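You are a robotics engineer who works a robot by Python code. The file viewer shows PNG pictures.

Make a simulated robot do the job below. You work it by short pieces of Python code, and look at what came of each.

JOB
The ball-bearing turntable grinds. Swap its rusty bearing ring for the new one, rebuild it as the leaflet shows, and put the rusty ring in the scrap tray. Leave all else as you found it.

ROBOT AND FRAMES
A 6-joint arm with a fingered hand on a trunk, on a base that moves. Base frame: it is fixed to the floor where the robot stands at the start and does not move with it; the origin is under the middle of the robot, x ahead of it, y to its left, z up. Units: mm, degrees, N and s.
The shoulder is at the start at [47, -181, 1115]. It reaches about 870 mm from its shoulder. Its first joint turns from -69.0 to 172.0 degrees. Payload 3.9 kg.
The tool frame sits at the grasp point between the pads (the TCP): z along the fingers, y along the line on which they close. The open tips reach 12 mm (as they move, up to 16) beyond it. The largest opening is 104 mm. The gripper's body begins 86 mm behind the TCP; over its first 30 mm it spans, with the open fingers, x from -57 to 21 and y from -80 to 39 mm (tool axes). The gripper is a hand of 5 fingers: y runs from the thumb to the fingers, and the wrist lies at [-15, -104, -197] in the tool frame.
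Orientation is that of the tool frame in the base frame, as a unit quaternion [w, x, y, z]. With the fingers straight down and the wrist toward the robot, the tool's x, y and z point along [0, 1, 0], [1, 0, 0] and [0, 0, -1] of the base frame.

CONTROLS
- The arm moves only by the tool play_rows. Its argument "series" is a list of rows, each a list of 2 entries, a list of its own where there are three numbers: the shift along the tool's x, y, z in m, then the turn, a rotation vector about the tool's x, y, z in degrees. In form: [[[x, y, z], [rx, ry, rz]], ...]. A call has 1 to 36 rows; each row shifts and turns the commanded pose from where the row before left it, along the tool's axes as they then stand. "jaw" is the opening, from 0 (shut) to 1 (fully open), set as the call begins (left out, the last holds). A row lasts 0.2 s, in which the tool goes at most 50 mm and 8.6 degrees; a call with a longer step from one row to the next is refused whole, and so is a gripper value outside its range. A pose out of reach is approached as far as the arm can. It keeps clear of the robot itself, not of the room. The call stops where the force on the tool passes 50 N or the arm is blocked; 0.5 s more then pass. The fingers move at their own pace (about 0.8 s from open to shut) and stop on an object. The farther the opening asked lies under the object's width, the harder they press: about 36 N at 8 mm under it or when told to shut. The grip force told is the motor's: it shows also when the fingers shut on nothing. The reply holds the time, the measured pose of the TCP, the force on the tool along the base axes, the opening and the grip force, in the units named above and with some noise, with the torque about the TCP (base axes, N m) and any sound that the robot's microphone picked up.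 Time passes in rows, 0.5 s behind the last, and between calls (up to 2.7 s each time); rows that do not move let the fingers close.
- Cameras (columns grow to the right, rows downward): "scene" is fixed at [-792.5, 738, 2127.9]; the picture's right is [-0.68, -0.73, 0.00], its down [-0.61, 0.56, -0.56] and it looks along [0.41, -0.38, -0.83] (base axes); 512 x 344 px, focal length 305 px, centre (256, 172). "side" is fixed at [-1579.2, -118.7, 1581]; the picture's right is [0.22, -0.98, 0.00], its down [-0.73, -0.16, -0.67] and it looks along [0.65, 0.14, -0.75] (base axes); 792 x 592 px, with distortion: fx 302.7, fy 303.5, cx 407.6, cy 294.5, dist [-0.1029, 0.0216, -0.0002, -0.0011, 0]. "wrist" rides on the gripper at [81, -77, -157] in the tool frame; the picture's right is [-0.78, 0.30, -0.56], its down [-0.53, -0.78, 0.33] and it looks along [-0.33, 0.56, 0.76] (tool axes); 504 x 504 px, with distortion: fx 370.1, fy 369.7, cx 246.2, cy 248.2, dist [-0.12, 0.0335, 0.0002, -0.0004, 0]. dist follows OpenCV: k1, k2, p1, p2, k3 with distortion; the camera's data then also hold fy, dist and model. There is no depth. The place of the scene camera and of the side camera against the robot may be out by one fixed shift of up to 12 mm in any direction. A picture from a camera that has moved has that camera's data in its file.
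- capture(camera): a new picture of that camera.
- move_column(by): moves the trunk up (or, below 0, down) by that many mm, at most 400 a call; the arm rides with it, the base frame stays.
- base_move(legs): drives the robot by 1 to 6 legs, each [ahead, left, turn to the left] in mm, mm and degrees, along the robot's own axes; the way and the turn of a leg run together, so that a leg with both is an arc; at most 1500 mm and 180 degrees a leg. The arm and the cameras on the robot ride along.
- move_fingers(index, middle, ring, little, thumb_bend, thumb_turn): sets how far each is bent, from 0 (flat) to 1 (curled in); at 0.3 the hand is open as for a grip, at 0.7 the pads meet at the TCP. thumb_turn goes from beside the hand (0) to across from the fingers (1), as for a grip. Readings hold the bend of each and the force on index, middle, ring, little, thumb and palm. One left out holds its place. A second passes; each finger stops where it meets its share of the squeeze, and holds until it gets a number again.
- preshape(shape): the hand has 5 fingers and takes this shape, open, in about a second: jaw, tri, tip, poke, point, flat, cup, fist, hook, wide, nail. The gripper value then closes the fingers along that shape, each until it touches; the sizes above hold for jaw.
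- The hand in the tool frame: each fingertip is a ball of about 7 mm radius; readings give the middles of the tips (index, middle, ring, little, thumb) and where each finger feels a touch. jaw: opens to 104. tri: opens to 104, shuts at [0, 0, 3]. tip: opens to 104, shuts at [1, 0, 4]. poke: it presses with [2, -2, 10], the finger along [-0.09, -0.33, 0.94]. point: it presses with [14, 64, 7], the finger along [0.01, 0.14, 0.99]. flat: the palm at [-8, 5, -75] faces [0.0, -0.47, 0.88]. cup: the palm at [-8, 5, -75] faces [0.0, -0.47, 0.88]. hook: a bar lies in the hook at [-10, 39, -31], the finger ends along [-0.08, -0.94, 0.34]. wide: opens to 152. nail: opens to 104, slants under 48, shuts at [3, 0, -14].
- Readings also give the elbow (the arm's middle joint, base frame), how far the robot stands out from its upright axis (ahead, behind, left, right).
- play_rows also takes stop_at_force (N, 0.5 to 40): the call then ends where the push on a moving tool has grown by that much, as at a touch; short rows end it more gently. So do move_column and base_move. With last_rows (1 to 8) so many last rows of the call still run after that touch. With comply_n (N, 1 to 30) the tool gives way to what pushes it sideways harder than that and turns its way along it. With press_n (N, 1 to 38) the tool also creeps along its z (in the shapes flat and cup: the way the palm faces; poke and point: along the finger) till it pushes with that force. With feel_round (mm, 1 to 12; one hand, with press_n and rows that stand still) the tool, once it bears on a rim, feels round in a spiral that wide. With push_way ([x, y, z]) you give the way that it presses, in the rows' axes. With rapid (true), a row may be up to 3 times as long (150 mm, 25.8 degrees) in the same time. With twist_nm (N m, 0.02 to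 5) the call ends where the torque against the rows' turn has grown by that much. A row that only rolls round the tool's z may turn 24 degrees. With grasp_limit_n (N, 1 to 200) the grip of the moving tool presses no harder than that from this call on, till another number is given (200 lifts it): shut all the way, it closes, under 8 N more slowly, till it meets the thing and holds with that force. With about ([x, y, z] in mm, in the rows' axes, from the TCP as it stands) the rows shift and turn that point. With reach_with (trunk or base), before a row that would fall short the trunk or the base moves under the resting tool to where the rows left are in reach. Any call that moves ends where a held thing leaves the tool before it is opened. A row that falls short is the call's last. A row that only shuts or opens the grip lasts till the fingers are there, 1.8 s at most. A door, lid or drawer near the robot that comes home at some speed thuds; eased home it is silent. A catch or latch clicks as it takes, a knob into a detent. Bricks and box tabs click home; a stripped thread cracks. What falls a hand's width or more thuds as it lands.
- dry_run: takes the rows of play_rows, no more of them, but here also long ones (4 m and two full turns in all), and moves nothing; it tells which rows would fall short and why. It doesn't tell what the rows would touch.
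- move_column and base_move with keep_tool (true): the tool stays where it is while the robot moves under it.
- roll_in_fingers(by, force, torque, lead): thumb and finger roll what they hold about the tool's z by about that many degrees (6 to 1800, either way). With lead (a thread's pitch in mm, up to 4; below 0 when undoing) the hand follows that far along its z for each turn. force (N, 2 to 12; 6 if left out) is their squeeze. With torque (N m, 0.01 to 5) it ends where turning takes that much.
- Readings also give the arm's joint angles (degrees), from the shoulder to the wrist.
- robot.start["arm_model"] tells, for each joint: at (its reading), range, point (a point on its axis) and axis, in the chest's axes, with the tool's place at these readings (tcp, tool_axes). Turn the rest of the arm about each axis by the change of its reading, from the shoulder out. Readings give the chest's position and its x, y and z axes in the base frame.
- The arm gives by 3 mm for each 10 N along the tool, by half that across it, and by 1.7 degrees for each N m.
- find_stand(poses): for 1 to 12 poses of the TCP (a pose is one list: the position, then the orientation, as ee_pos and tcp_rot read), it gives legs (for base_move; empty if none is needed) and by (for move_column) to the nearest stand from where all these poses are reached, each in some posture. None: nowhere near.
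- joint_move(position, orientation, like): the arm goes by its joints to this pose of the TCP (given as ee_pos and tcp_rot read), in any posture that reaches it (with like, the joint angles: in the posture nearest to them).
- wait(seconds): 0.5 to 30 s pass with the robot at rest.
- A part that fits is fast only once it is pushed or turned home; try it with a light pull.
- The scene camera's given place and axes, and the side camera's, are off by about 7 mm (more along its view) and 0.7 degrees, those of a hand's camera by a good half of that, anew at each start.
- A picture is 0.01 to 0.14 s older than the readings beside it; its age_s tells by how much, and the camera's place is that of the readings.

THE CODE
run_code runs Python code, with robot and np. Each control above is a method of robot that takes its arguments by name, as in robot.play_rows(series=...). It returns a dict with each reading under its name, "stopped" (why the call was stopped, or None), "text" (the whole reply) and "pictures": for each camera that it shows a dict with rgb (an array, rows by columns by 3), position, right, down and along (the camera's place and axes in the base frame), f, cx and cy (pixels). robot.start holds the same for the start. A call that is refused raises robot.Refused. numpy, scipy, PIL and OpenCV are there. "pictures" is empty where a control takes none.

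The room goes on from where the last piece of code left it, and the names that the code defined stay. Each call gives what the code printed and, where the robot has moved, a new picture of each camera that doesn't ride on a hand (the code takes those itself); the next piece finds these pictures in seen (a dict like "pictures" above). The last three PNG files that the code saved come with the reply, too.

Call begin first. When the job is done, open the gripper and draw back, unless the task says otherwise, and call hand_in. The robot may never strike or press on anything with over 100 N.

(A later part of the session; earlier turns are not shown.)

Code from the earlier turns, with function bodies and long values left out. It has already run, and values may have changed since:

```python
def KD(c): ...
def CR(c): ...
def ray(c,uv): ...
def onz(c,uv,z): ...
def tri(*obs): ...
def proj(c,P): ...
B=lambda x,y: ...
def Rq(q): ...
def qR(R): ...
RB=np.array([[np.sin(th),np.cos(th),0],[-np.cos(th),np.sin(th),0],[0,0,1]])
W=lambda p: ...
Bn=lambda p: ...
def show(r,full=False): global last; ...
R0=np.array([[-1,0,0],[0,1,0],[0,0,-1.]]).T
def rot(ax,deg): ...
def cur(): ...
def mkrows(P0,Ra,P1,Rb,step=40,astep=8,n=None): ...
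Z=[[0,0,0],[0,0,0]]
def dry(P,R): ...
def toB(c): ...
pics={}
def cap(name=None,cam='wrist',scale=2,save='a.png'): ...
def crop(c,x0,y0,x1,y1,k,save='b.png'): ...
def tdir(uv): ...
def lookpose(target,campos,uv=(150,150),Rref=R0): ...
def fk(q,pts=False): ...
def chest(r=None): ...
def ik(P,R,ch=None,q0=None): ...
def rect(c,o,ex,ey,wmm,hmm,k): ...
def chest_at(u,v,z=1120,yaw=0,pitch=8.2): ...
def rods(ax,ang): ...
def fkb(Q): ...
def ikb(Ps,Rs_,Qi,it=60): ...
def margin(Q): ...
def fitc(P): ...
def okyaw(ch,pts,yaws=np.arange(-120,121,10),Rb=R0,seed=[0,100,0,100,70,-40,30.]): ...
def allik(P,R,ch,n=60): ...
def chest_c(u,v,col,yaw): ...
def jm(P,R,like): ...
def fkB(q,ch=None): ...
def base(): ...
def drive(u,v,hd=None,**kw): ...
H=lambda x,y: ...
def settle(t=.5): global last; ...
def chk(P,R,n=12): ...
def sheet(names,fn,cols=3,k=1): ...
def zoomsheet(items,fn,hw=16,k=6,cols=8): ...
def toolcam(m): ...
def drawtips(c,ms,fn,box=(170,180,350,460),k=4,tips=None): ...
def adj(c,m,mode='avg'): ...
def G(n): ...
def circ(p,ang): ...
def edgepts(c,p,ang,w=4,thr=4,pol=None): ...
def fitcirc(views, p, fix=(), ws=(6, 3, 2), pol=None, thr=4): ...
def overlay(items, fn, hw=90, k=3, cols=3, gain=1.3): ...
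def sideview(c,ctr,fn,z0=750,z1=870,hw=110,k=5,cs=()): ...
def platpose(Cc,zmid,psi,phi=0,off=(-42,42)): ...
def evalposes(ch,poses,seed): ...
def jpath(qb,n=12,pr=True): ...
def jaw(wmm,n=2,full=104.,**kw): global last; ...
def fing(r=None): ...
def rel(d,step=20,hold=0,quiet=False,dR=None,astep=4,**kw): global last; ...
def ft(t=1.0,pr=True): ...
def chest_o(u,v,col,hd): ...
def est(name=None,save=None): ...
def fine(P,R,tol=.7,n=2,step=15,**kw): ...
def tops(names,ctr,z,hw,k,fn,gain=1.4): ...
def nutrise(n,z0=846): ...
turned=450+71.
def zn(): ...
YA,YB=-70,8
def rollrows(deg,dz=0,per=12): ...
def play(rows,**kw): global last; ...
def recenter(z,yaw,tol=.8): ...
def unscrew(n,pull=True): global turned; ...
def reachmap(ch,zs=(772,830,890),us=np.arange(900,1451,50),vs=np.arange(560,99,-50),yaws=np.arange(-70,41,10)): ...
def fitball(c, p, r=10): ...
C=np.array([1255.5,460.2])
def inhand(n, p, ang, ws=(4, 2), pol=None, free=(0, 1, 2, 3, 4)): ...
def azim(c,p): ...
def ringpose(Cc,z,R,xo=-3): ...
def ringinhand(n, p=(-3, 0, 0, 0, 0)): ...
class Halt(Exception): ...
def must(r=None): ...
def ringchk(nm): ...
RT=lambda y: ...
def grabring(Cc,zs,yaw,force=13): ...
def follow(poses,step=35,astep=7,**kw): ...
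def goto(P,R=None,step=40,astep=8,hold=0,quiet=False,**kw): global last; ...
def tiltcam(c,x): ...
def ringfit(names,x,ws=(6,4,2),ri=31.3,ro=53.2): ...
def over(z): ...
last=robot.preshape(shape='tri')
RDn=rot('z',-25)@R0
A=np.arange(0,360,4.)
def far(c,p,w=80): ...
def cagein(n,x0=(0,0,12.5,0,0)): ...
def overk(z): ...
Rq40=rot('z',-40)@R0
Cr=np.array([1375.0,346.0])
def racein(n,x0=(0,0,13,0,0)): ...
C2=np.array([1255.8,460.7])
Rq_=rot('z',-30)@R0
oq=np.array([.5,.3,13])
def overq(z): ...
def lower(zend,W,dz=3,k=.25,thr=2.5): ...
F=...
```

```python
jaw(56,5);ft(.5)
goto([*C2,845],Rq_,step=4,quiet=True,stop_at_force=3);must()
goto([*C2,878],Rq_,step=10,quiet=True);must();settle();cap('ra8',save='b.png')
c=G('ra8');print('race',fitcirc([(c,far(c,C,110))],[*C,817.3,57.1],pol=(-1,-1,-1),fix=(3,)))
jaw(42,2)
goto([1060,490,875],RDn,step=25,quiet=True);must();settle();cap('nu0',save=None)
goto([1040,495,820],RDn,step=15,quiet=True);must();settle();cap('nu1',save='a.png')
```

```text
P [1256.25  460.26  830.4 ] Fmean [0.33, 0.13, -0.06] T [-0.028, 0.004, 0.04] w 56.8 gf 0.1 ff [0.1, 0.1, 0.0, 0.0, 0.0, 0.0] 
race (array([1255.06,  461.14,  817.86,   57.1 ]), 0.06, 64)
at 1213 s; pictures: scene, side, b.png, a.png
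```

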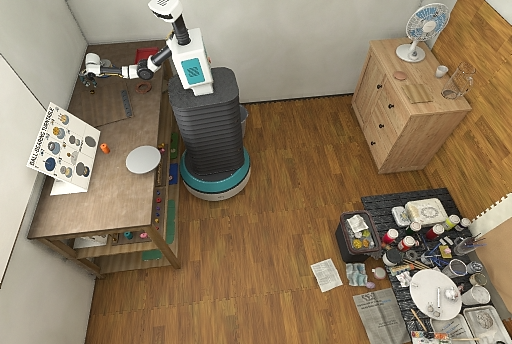

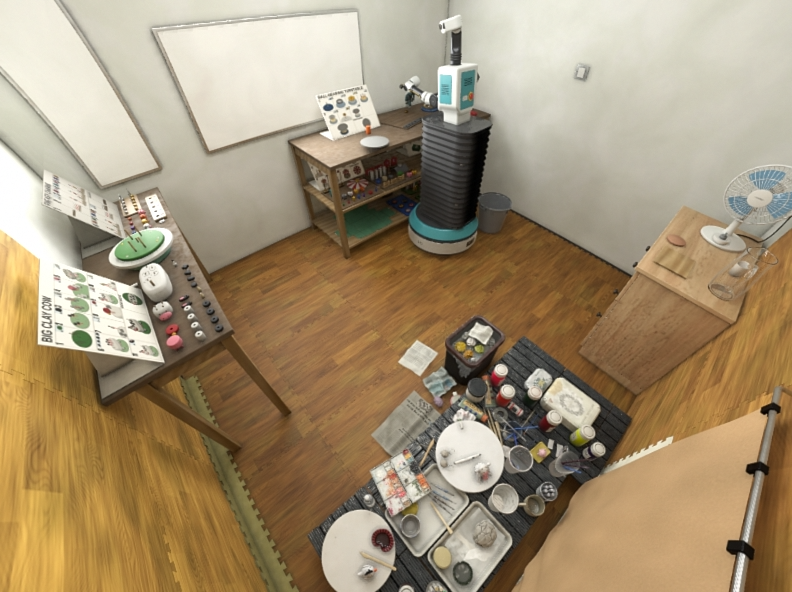

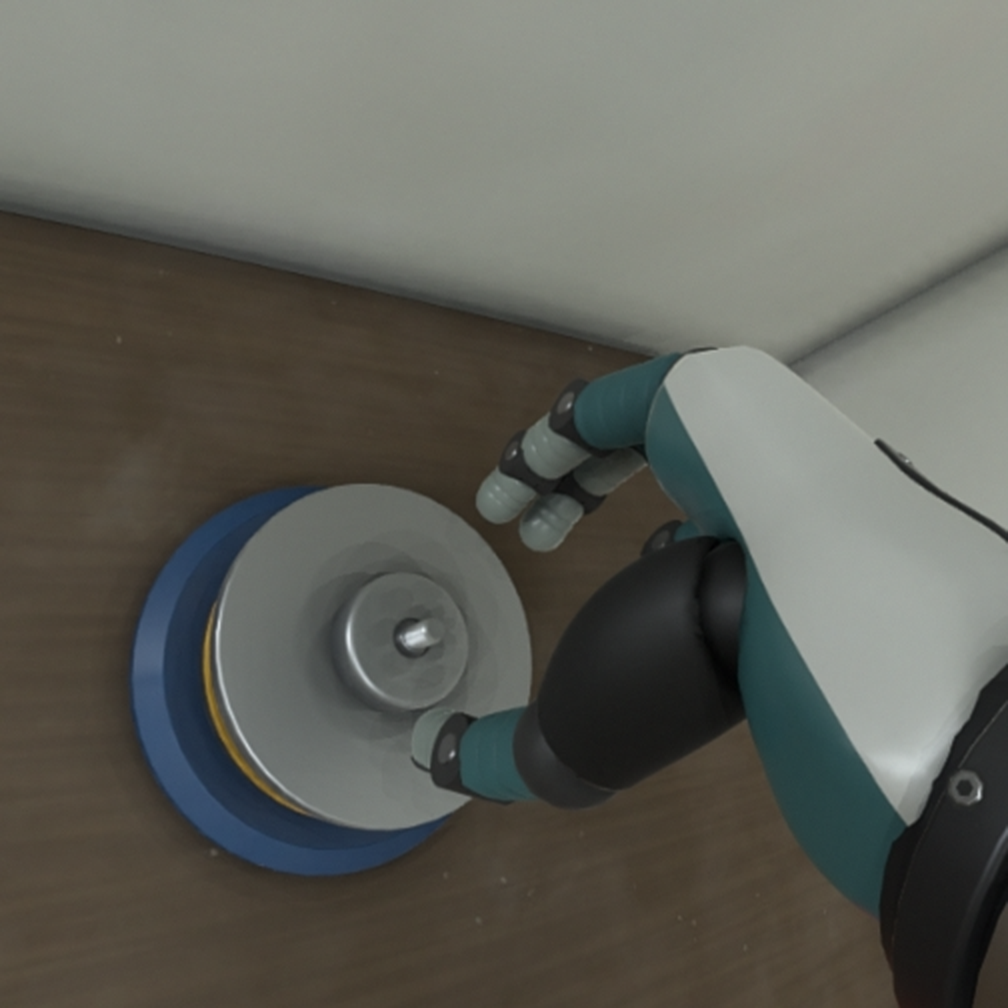

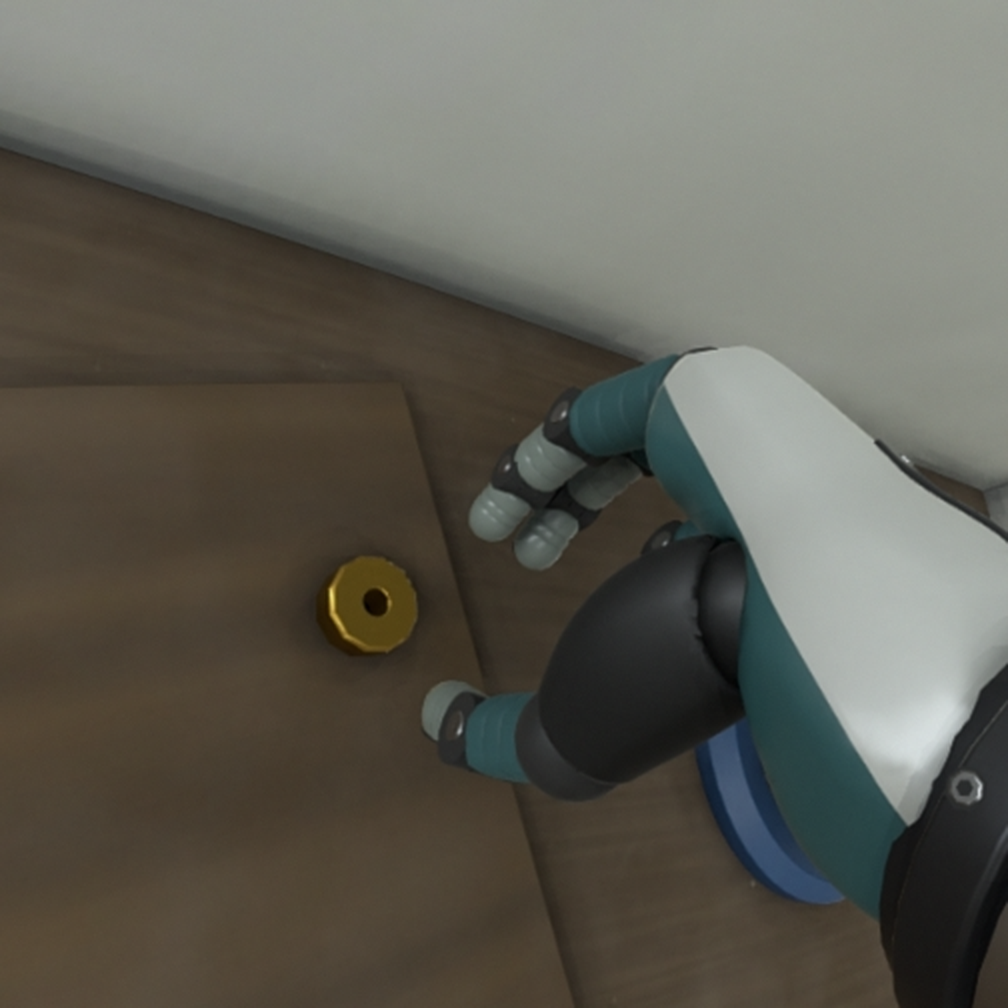

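```python
vs=[G(n) for n in ['nu1','nu0','cg1','cg2']]
print('bore',fitcirc([(c,A) for c in vs],[1024,504,782,4.2],ws=(5,3,2),pol=(1,1,0)))
for c in vs: print(fitcirc([(c,A)],[1024,504,782,4.2],ws=(5,3,2),pol=(1,1,0),fix=(2,)))
print(YA,YB,turned,chest())
cp,cr=chest();q=np.array(last['joint angles'])
for dz in(0,-30,-60):
    ch=(cp+np.array([0,0,dz]),cr);print('dz',dz,np.round(evalposes(ch,[([1024,504,781],RDn)],q)[1:],1))
    for y in(-80,-70,-60,-30,0,8,15):
        print('  ',y,np.round(evalposes(ch,[([*C,845],rot('z',y)@R0)],q)[1:],1))
```

```text
bore (array([1025.07,  504.56,  778.77,    3.99]), 0.24, 360)
(array([1023.42,  503.73,  782.  ,    4.03]), 0.1, 90)
(array([1024.4 ,  503.76,  782.  ,    3.97]), 0.11, 90)
(array([1023.9 ,  502.51,  782.  ,    3.85]), 0.08, 90)
(array([1023.28,  502.98,  782.  ,    3.86]), 0.15, 90)
-70 8 1535.0 (array([ 784.63, -229.51, 1162.3 ]), array([[-0.09, -1.  , -0.01],
       [ 0.99, -0.09,  0.1 ],
       [-0.1 ,  0.  ,  1.  ]]))
dz 0 [  0.   26.1  64.5 968.7]
   -80 [   7.9    0.     4.2 1103.7]
   -70 [   0.    21.1   26.1 1048.1]
   -60 [   0.    33.    43.4 1019.5]
   -30 [  0.   47.2  59.8 994.4]
   0 [   0.    40.8   40.4 1022.6]
   8 [   0.    32.8   26.3 1045.7]
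   15 [   3.    15.4    0.8 1094.9]
dz -30 [  0.   26.2  71.6 941.5]
   -80 [  25.6    0.     3.8 1097.6]
   -70 [   0.    26.5   34.1 1019.4]
   -60 [  0.   36.7  48.5 995.2]
   -30 [  0.   43.8  62.5 972.1]
   0 [  0.   44.3  44.7 998.3]
   8 [   0.    37.7   33.  1017.8]
   15 [   0.    25.8   14.5 1051.3]
dz -60 [  0.   26.3  76.4 917.2]
   -80 [   0.    10.8   11.3 1045.7]
   -70 [  0.   29.7  38.5 996.7]
   -60 [  0.   36.9  51.4 974.5]
   -30 [  0.   40.   63.7 952.3]
   0 [  0.   40.7  47.  977.4]
   8 [  0.   40.3  36.5 995.4]
   15 [   0.    31.    21.8 1022.3]
at 1213 s; pictures: none, as the robot has not moved
```

```python
Cn=np.array([1023.7,503.6])
def nutin(n,z=-.5):
    b=inhand(n,[0,0,z,0,0,4.0],np.arange(0,360,8.),ws=(5,3,2),pol=(1,1,0),free=(0,1));return b[:3]
fine([*Cn,797],RDn,n=1);must()
fine([*Cn,781.6],RDn,step=3,stop_at_force=2,n=2);fing();cap('nu2',save=None);print(nutin('nu2'))
jaw(0,6,grasp_limit_n=10);ft(.5);fing();cap('nu3',save=None);print(nutin('nu3'))
rel([0,0,12],step=3,quiet=True);must();ft(.5);fing();cap('nu4');print(nutin('nu4'))
zoomsheet([(pics[n],(243,308),n) for n in['nu2','nu3','nu4']],'b.png',hw=45,k=6,cols=3)
```

```text
fine: err [0.92 0.66 0.23] [-0.26 -0.22  0.27]
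fine: err [ 0.32 -0.09 -0.16] [-0.07 -0.23  0.32]
w 43.4 gf 0.2 ff [0.0, 0.0, 0.0, 0.0, 0.0, 0.0] tips [[9.0, 28.2, 4.2], [-8.0, 27.1, 3.6], [-24.7, -7.1, -54.2], [-36.0, -7.4, -61.5], [0.2, -29.8, 3.3]] {}
(array([-0.26,  1.19, -0.5 ,  0.  ,  0.  ]), 0.15, 45)
P [1022.85  503.52  780.9 ] Fmean [-0.14, 0.17, 0.07] T [-0.002, -0.014, -0.03] w 22.0 gf 9.3 ff [6.0, 3.6, 0.2, 0.0, 9.5, 0.0] 
w 22.0 gf 9.3 ff [6.0, 3.6, 0.2, 0.0, 9.5, 0.0] tips [[9.5, 15.6, 4.5], [-9.7, 17.2, 2.8], [-24.9, -4.3, -65.8], [-35.9, -4.6, -70.9], [-0.7, -20.8, 3.5]] {'touch': [[6.8, 11.3, 4.2], [-5.7, 11.7, 2.5], None, None, [-1.1, -14.9, 3.1]]}
(array([-0.65,  0.2 , -0.5 ,  0.  ,  0.  ]), 0.13, 45)
P [1023.43  504.43  794.  ] Fmean [-0.2, -0.29, -0.41] T [0.006, -0.008, -0.01] w 22.1 gf 9.9 ff [5.8, 3.6, 0.0, 0.1, 9.5, 0.1] 
w 22.1 gf 9.9 ff [5.8, 3.6, 0.0, 0.1, 9.5, 0.1] tips [[9.5, 15.6, 4.5], [-9.7, 17.2, 2.8], [-24.9, -4.9, -64.3], [-35.9, -4.6, -70.9], [-0.7, -20.8, 3.5]] {'touch': [[7.5, 11.4, 3.8], [-6.1, 11.9, 2.6], None, None, [-0.2, -14.8, 3.2]]}
(array([-0.71, -0.03, -0.5 ,  0.  ,  0.  ]), 0.15, 45)
at 1225 s; pictures: scene, side, a.png, b.png
```

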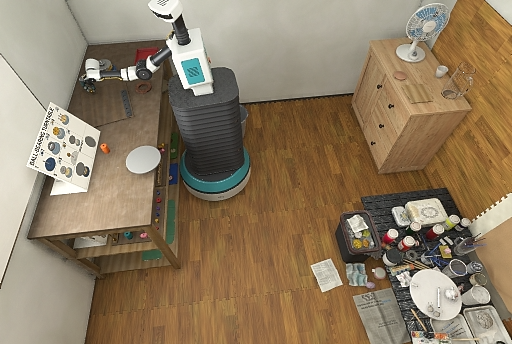

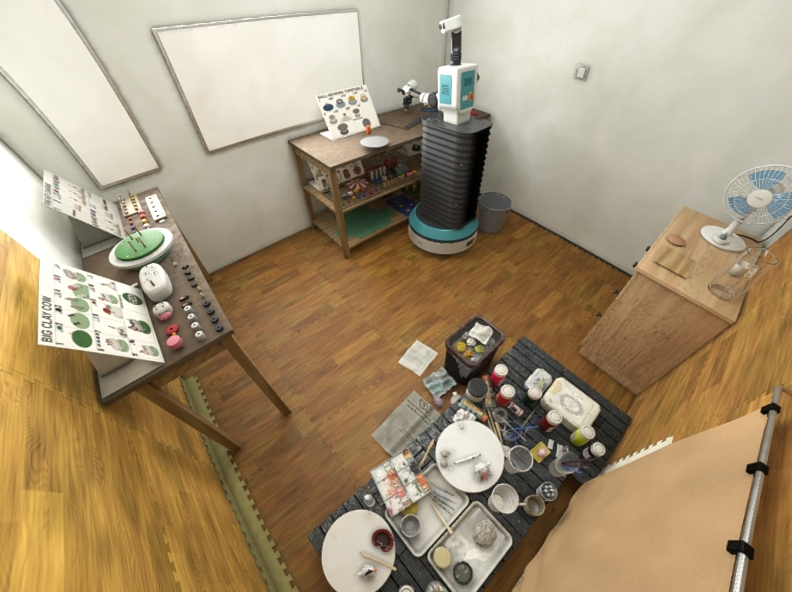

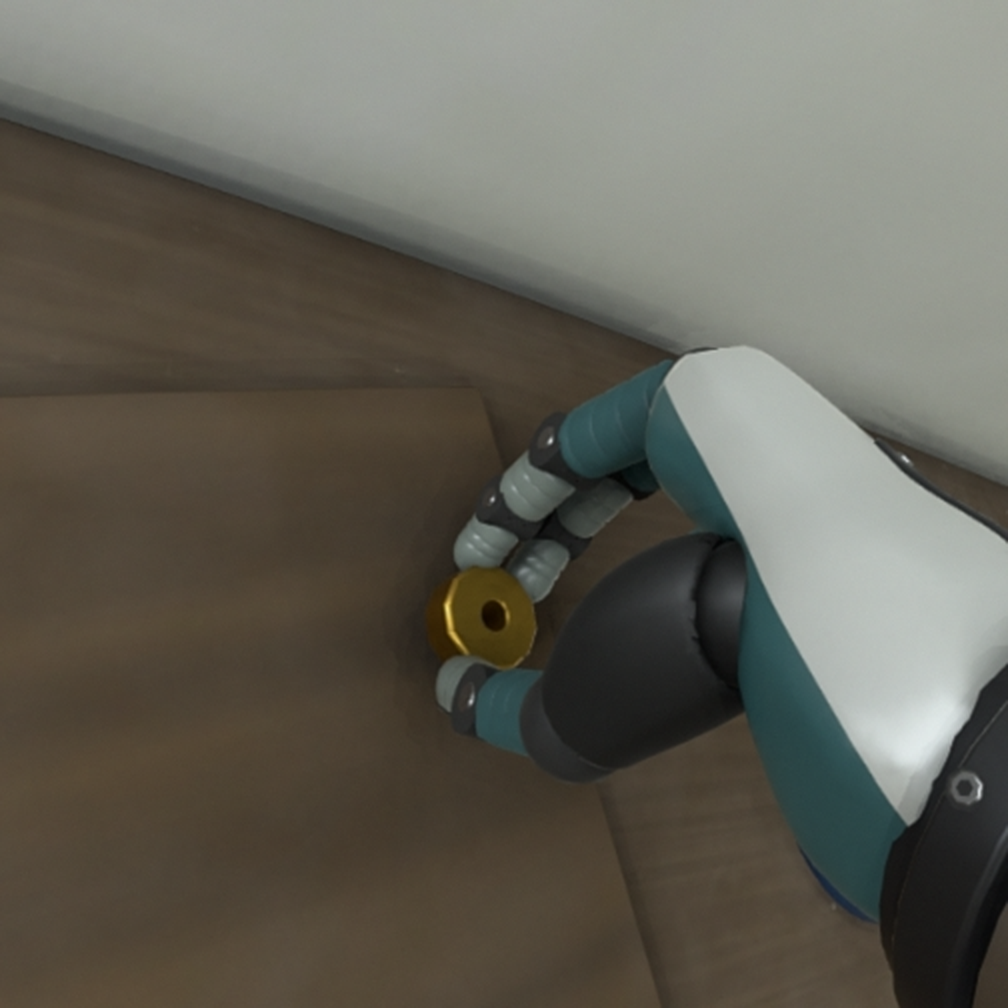

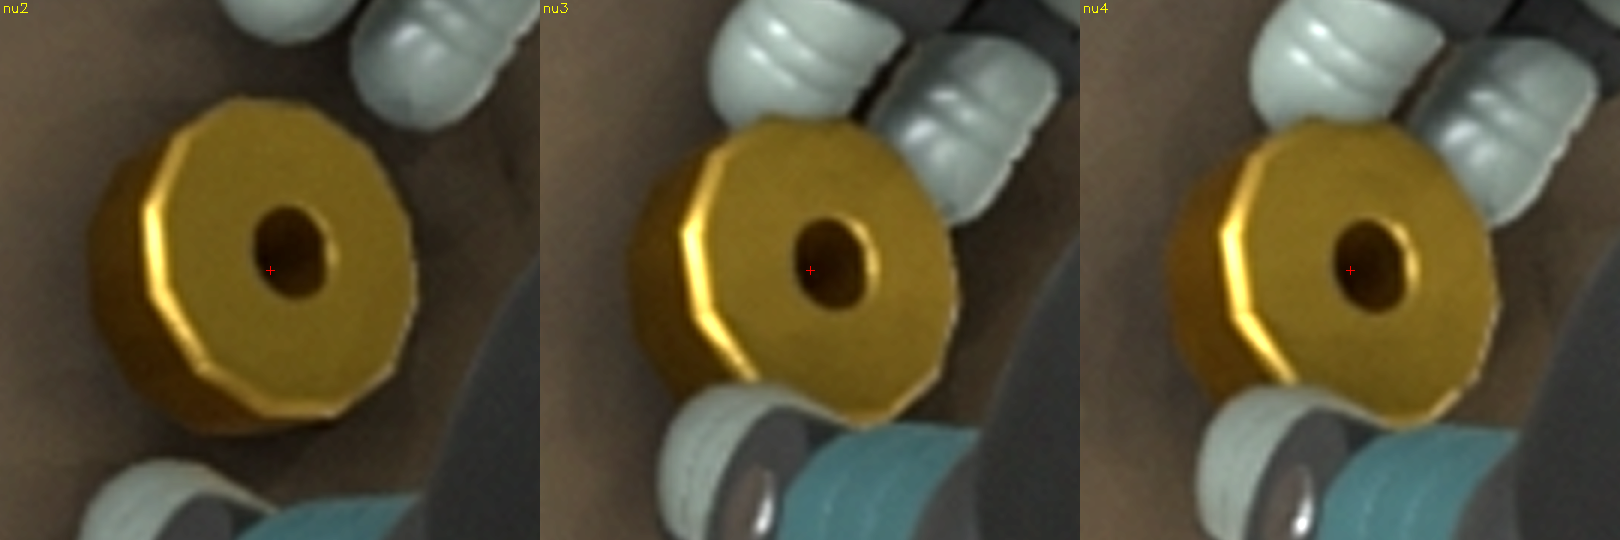

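```python
C2=np.array([1255.8,460.9]);on_=np.array([-.5,-.2,11])
def overn(z,R=RDn): return np.array([*C2,z])-np.r_[(R@on_)[:2],0]
goto([1030,500,876],RDn,step=15,quiet=True);must()
goto(overn(876),RDn,step=20,quiet=True);must()
fine(overn(863),RDn,step=4,n=3,tol=.5,stop_at_force=2);must();cap('nu5',save='b.png');print(nutin('nu5'))
c=G('nu5');print('race',fitcirc([(c,far(c,C,110))],[*C,817.3,57.1],pol=(-1,-1,-1),fix=(2,3,)))
F=lower(849,-10,dz=2,thr=2)if False else None
for i in range(8):
    rel([0,0,-2],step=1,stop_at_force=2,quiet=True);F=ft(.5)
    if F[2]>.8: break
cap('nu6');print(nutin('nu6'),last['touch'])
```

```text
fine: err [ 0.01 -0.29 -0.  ] [ 0.2  -0.1   0.27]
(array([-0.13, -0.12, -0.5 ,  0.  ,  0.  ]), 0.08, 45)
race (array([1256.44,  461.4 ,  817.3 ,   57.1 ]), 0.22, 50)
P [1254.32  460.71  861.  ] Fmean [0.21, -0.08, -0.67] T [0.024, 0.018, 0.0] w 21.8 gf 10.2 ff [6.3, 4.3, 0.1, 0.1, 10.0, 0.0] 
P [1254.26  460.8   858.6 ] Fmean [0.5, 0.47, -0.17] T [0.004, -0.022, 0.01] w 21.8 gf 10.4 ff [6.4, 4.7, 0.1, 0.0, 9.4, 0.1] 
P [1254.22  461.02  856.7 ] Fmean [0.52, 1.14, -0.14] T [0.022, 0.004, 0.01] w 21.9 gf 10.0 ff [6.6, 4.8, 0.0, 0.0, 9.0, 0.0] 
P [1255.66  461.93  853.  ] Fmean [0.24, -0.05, -0.6] T [-0.028, 0.004, 0.0] w 19.8 gf 9.9 ff [6.5, 3.3, 0.1, 0.1, 9.6, 0.0] 
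P [1254.75  461.65  851.7 ] Fmean [0.3, 1.7, -0.49] T [-0.008, -0.006, -0.05] w 20.2 gf 10.3 ff [6.9, 3.9, 0.1, 0.0, 9.0, 0.0] 
t 1239.5 P [1254.64  461.81  851.  ] z [-0.002, 0.004, -1.0] y [0.419, 0.908, 0.002] F [ 0.47  1.57 -1.  ] w 20.2 gf 10.2 stop stopped in row 2: the force on the tool changed by as much as was asked; the commanded pose now lies on the row's line, as far along as the tool got
P [1254.64  461.81  851.1 ] Fmean [0.63, 1.25, -1.48] T [0.004, -0.022, 0.01] w 20.2 gf 10.7 ff [6.6, 3.9, 0.0, 0.1, 8.8, 0.1] 
P [1254.8   461.93  850.6 ] Fmean [0.45, 1.37, 1.16] T [0.014, -0.002, -0.01] w 20.6 gf 9.7 ff [6.9, 6.2, 0.0, 0.0, 9.5, 0.0] 
(array([-0.43,  0.18, -0.5 ,  0.  ,  0.  ]), 0.12, 45) [[6.8, 11.6, 4.3], [-5.6, 12.6, 3.8], None, None, [-1.3, -14.8, 3.5]]
at 1241 s; pictures: scene, side, b.png, a.png
```

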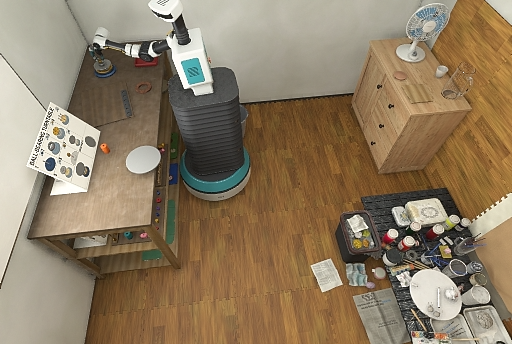

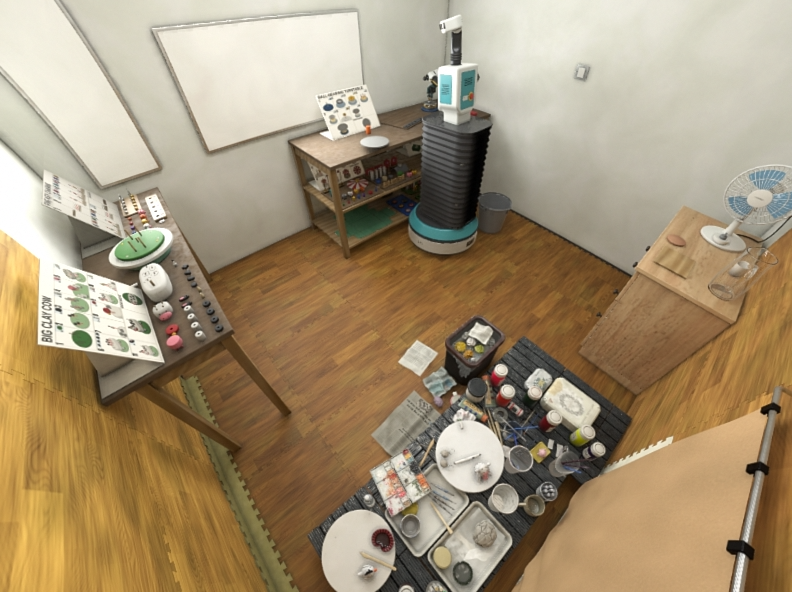

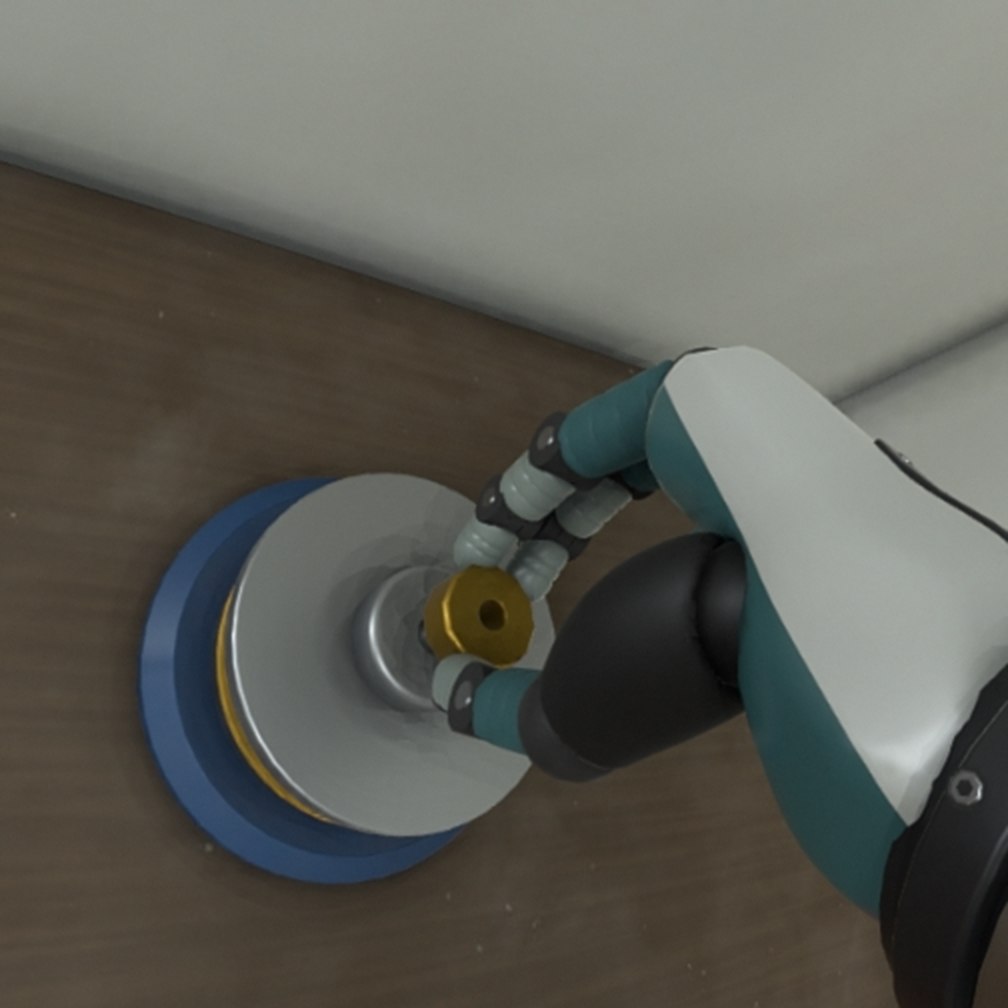

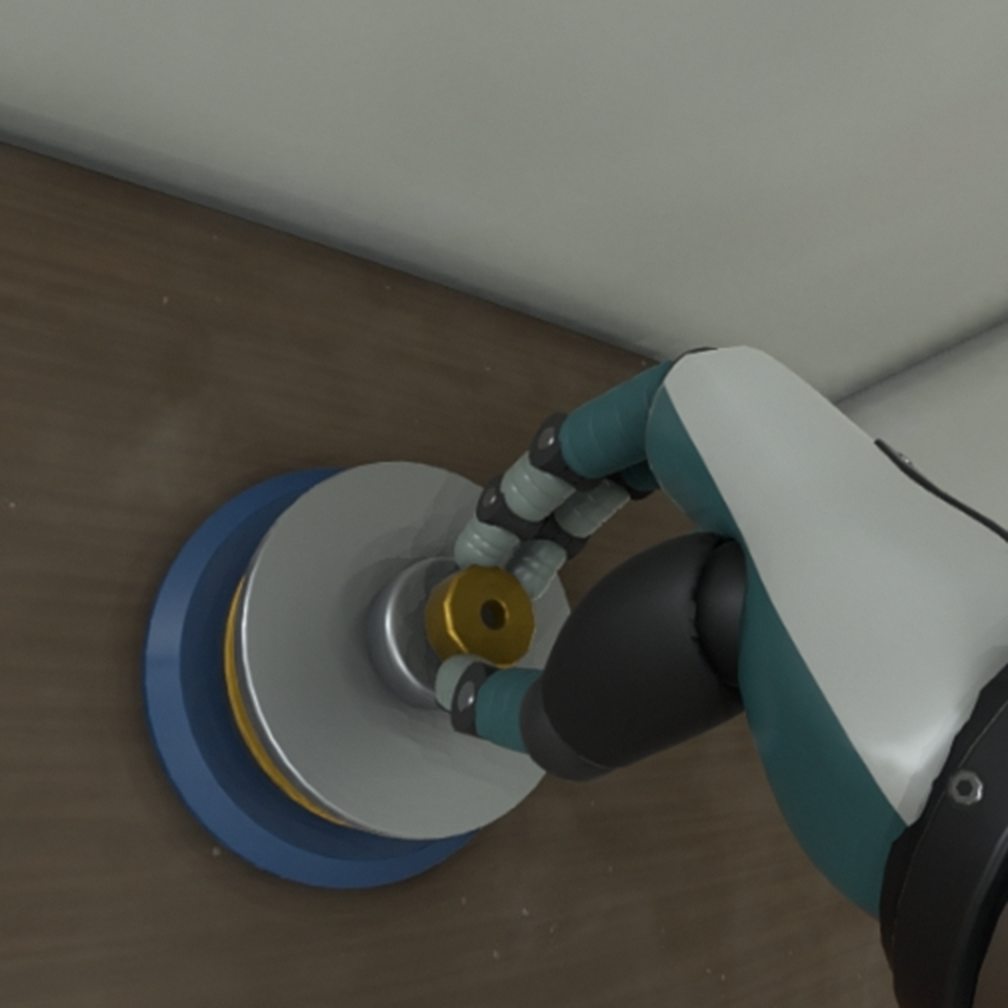

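```python
C=np.array([1255.6,461.2]);YH,YL=5,-67;tin=0
def zs(): return 850.0-tin/360*1.25
rel([.2,.5,-.4],quiet=True);ft(.5)
r=play(rollrows(-42,-.2,7)+[Z]*2,twist_nm=.15);tin+=42;show(r);print(r['mean force'],r['ft_torque'],r.get('sound'))
jaw(42,3);cap('sc0',save=None);print(nutrise('sc0',851))
def screw(n,push=.5,g=10,lim=.15):
    global tin
    for i in range(n):
        y0=np.degrees(np.arctan2(-cur()[1][0,1],cur()[1][1,1]))
        play(rollrows(YH-y0,0,20)+[Z])
        e=recenter(zs(),YH)
        jaw(0,4,grasp_limit_n=g)
        r=play([[[0,0,push/1000],[0,0,0]]]+rollrows(YL-YH,(YL-YH)/360*1.25,9)+[Z]*2,twist_nm=lim)
        y1=np.degrees(np.arctan2(-cur()[1][0,1],cur()[1][1,1]));tin+=YH-y1
        print(int(tin),'e',e.round(1),'F',(RB.T@np.array(r.get('mean force',r['ft_force']))).round(1),'tz',r['ft_torque'][2],'w',r['grip_width'],'z',cur()[0][2].round(1),r.get('sound',''),end=' ')
        if r['stopped']: print(r['stopped']);return 'stop'
        jaw(42,3);cap('sc',save=None);print('nut top',nutrise('sc',zs()+1)[0])
screw(4);cap('sc1')
```

```text
P [1256.14  461.78  850.6 ] Fmean [0.5, 0.3, 3.03] T [0.02, -0.01, -0.03] w 20.9 gf 9.6 ff [6.5, 5.8, 0.0, 0.0, 10.1, 0.0] 
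t 1243.8 P [1257.1   461.99  851.2 ] z [0.005, 0.003, -1.0] y [0.92, 0.392, 0.006] F [-0.5   0.01  3.3 ] w 22.1 gf 9.5 stop None
[0.44, -0.58, 3.37] [0.01, -0.02, 0.01] None
(np.float64(851.45), array([1254.7,  460.9]), 0.16)
114 e [-0.1 -0.   1.6] F [ 2.6  0.2 -0.2] tz 0.0 w 19.5 z 850.3  nut top 851.16
186 e [ 1.9 -0.7  0.6] F [-0.5 -3.2  0.6] tz 0.06 w 24.4 z 849.5  nut top 850.79
258 e [-2.   0.1 -0.6] F [ 2.2 -0.2 -0.1] tz 0.02 w 22.4 z 850.1  nut top 851.12
330 e [-0.3  0.1 -0.8] F [2.5 0.3 1.4] tz 0.02 w 20.2 z 848.4  nut top 850.63
at 1279 s; pictures: scene, side, a.png
```

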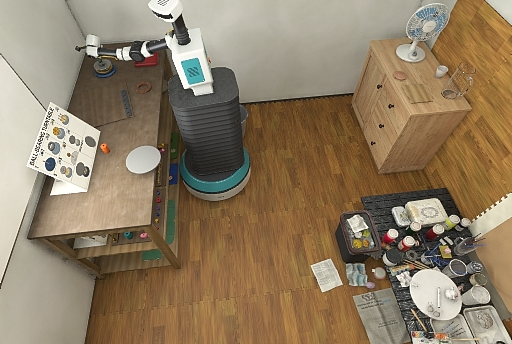

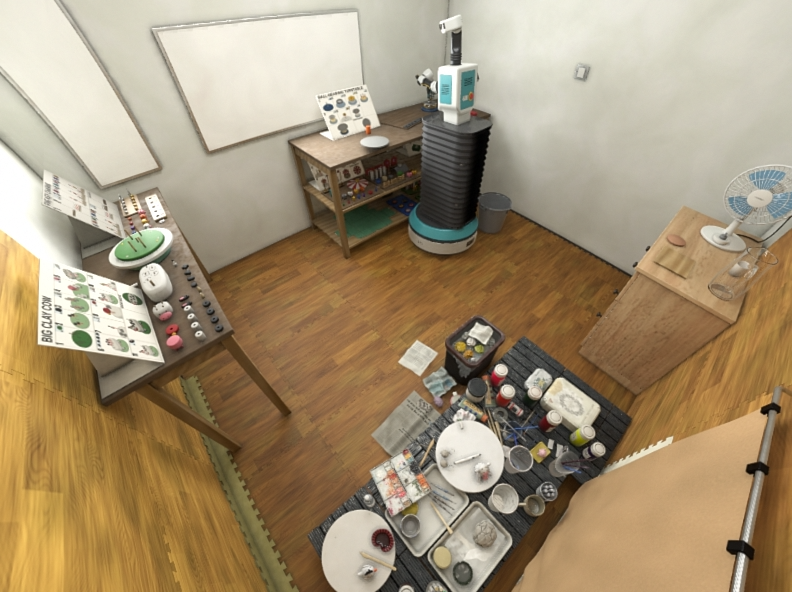

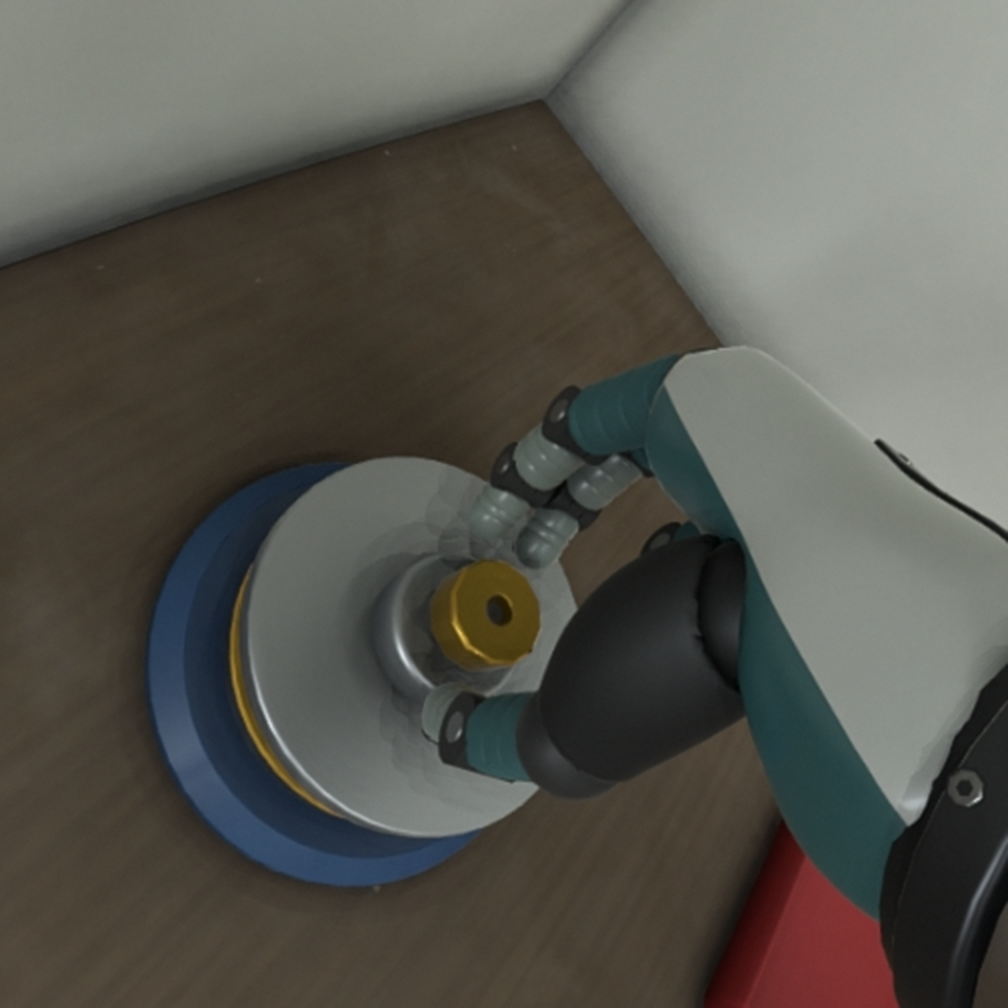

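```python
print(screw(7,push=.7));cap('sc2')
```

```text
402 e [0.3 1.  1.1] F [-0.  -0.9  0.7] tz 0.02 w 23.5 z 847.9  nut top 850.47
474 e [ 0.5 -0.9  2.1] F [-0.6 -1.5 -0.3] tz 0.01 w 21.6 z 848.7  nut top 849.9
546 e [-1.  -0.  -0.6] F [ 1.2 -2.1  0.6] tz 0.01 w 22.9 z 848.3  nut top 849.92
618 e [ 0.2  1.6 -0.5] F [ 2.2 -1.3  0.5] tz 0.02 w 22.6 z 847.0  nut top 849.75
690 e [-0.2 -0.7  0.6] F [ 2.3 -1.5  0. ] tz 0.04 w 21.1 z 846.4  nut top 849.69
763 e [-0.3  0.1  1.3] F [ 3.   0.2 -0. ] tz 0.04 w 20.4 z 847.1  nut top 849.21
834 e [-0.5 -0.9  2.7] F [ 1.9 -0.   0.1] tz 0.03 w 22.5 z 848.2  nut top 848.98
None
at 1337 s; pictures: scene, side, a.png
```

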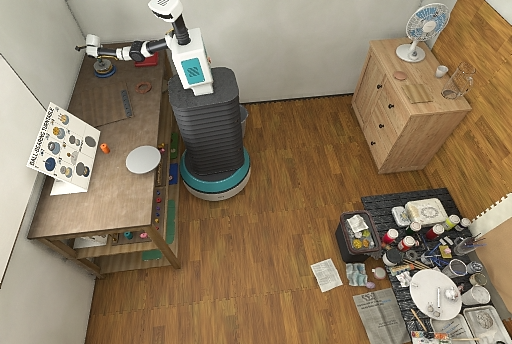

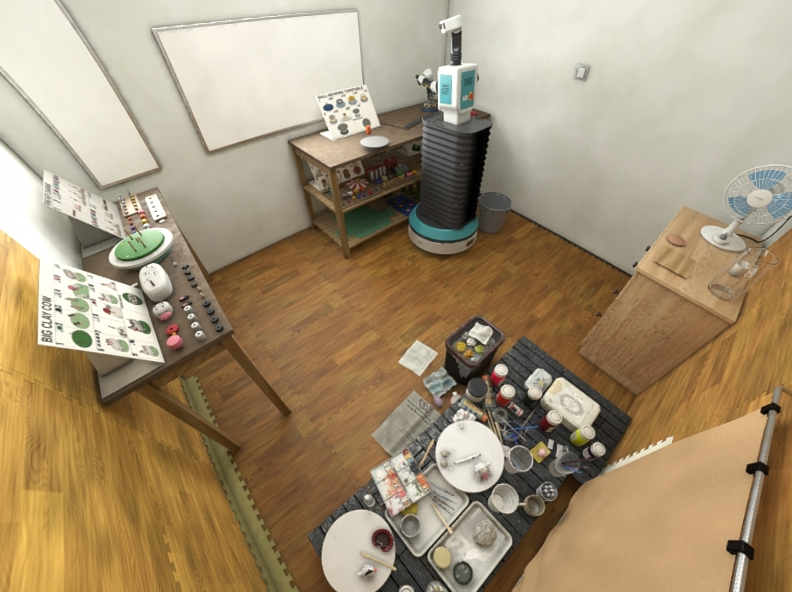

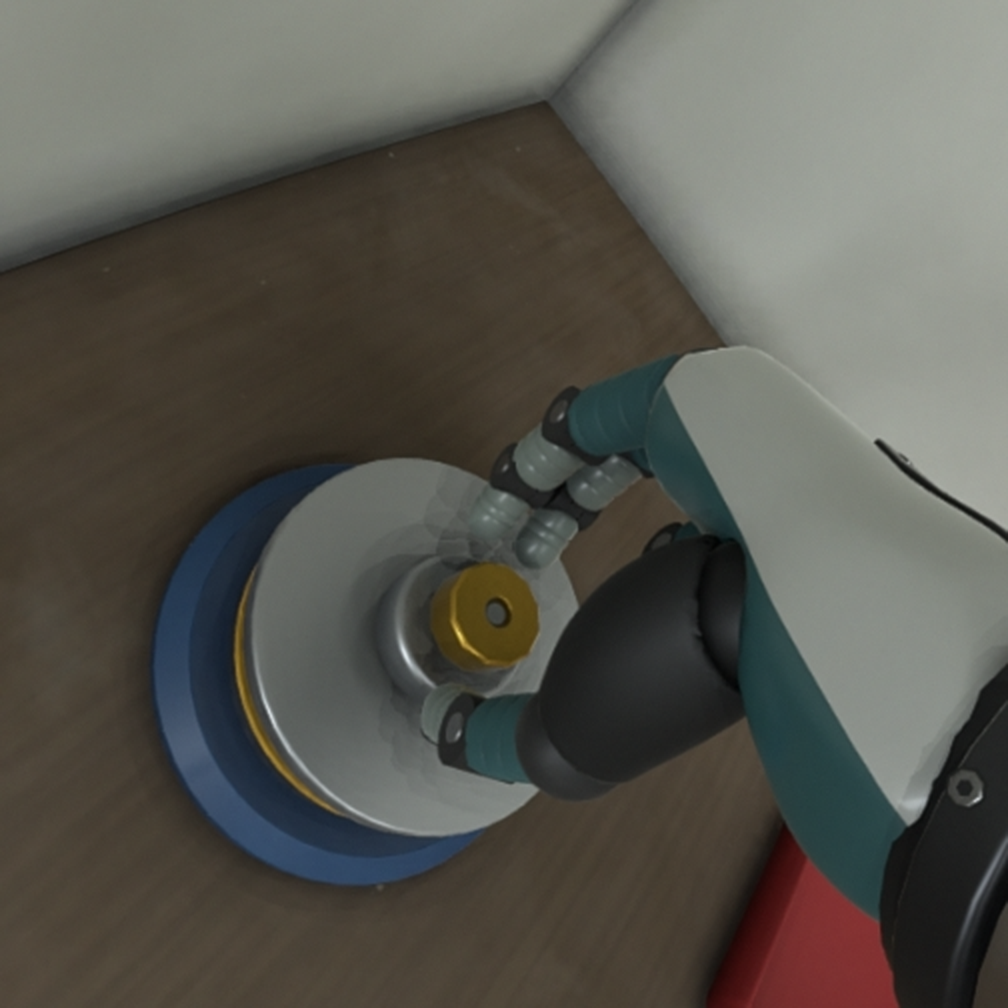

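```python
def zs(): return max(850.3-tin/360*1.25,845.2)
print(screw(9,push=.3,lim=.13));cap('sc3')
```

```text
906 e [ 1.3 -0.6 -0. ] F [-0.2  0.   0.9] tz 0.02 w 20.9 z 848.3  nut top 848.96
978 e [ 0.3  0.1 -0.7] F [ 0.3 -0.2  1.4] tz 0.03 w 20.0 z 846.8  nut top 848.54
1051 e [ 0.1  0.2 -0.1] F [-2.3  0.   0.3] tz 0.03 w 22.8 z 846.0  nut top 848.37
1123 e [-0.5 -1.   1.1] F [ 0.6 -0.2  0.4] tz 0.05 w 22.7 z 847.6  nut top 848.12
1195 e [ 0.6  1.3 -1.3] F [ 2.2 -1.4  0.5] tz 0.05 w 19.8 z 846.3  nut top 847.71
1267 e [0.6 1.1 0.6] F [ 0.4 -3.2  0. ] tz 0.08 w 20.8 z 845.3  nut top 847.62
1339 e [ 0.5 -0.5  0.6] F [ 2.2 -1.1  0.2] tz 0.01 w 19.9 z 846.4  nut top 847.51
1412 e [-0.7 -0.8 -2.1] F [ 0.5 -3.  -0.3] tz 0.0 w 22.3 z 844.1  nut top 846.92
1483 e [ 0.2 -0.1  1.4] F [ 0.1 -1.4  0.1] tz 0.15 w 23.0 z 844.1  stopped in row 11: the torque grew by the amount asked; the commanded pose is now the measured one
stop
at 1408 s; pictures: scene, side, a.png
```

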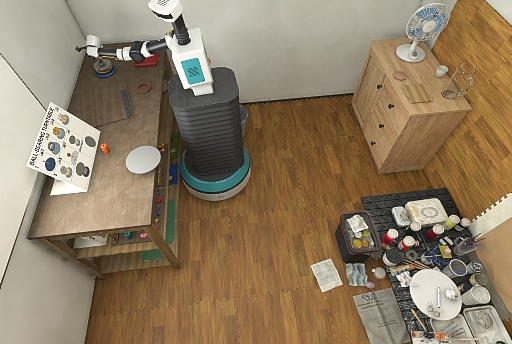

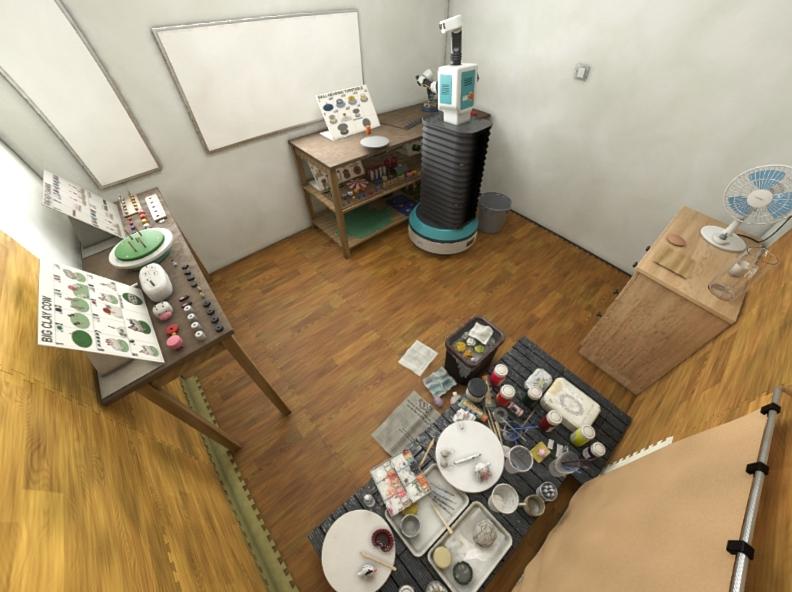

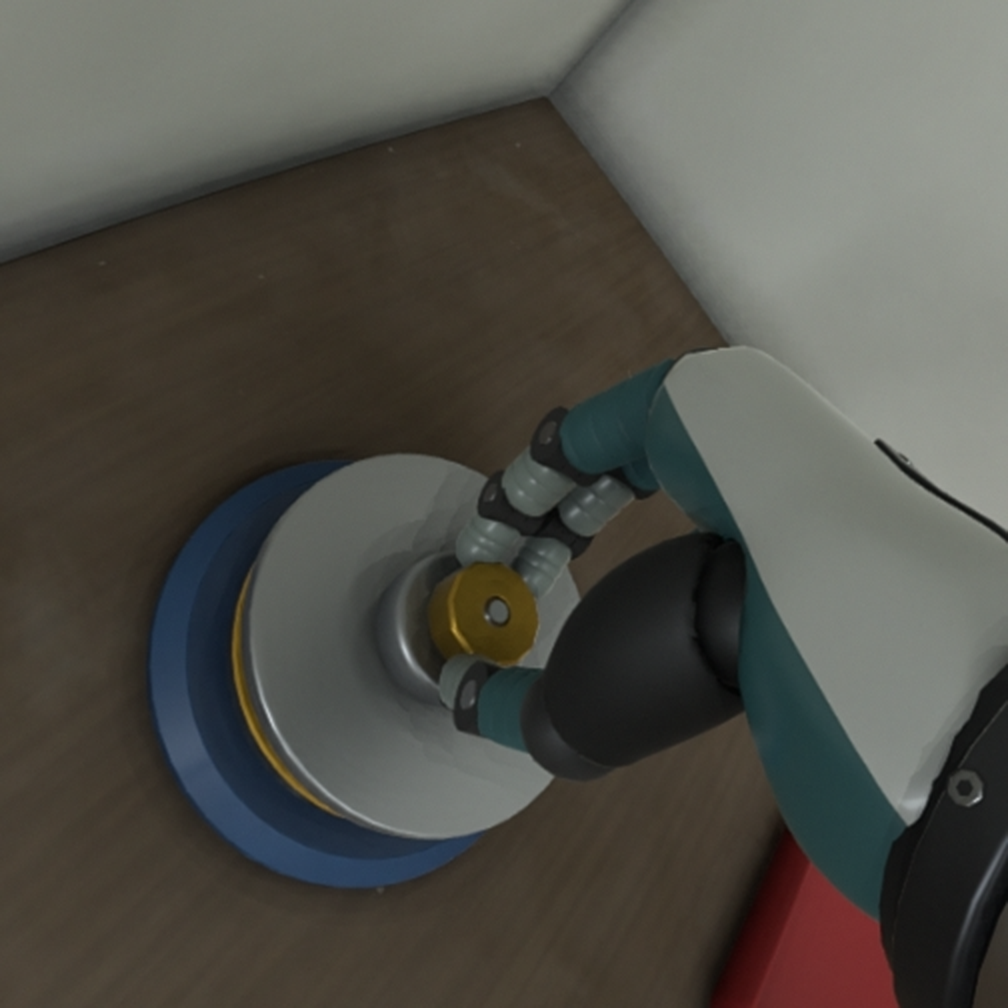

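```python
jaw(42,3);cap('sc4',save=None);print(nutrise('sc4',846.5))
play(rollrows(55,0,20)+[Z]);recenter(845,-12);recenter(845,-12)
jaw(0,5,grasp_limit_n=25);ft(.5);cap('sc5',save=None)
for i in range(14):
    r=play(rollrows(-3,0)+[Z]*2);tz=np.mean([r['ft_torque'][2]]+[settle()['ft_torque'][2] for _ in range(2)]);tin+=3
    print(int(tin),round(tz,3),r['mean force'],r['grip_width'],r.get('sound',''))
    if tz>.27: break
cap('sc6')
zoomsheet([(pics[n],(243,308),n) for n in['sc4','sc5','sc6']],'b.png',hw=45,k=6,cols=3)
```

```text
(np.float64(846.87), array([1254.6,  460.9]), 0.06)
P [1255.78  462.27  846.1 ] Fmean [-0.23, 0.74, 0.1] T [0.014, -0.002, 0.05] w 19.6 gf 17.5 ff [8.1, 9.2, 0.0, 0.0, 14.9, 0.0] 
1486 0.087 [0.01, 1.15, 0.03] 18.6 
1489 0.16 [0.44, 3.41, -2.89] 18.5 
1492 0.217 [2.08, 3.82, -3.44] 18.5 
1495 0.217 [2.65, 3.73, -3.14] 18.5 
1498 0.26 [1.48, 2.11, -1.82] 18.5 
1501 0.233 [2.14, 0.21, -1.64] 18.5 
1504 0.24 [1.02, -2.17, -0.06] 18.8 
1507 0.237 [1.88, -1.81, -1.4] 18.9 
1510 0.303 [1.7, -0.11, -1.29] 18.7
at 1432 s; pictures: scene, side, a.png, b.png
```

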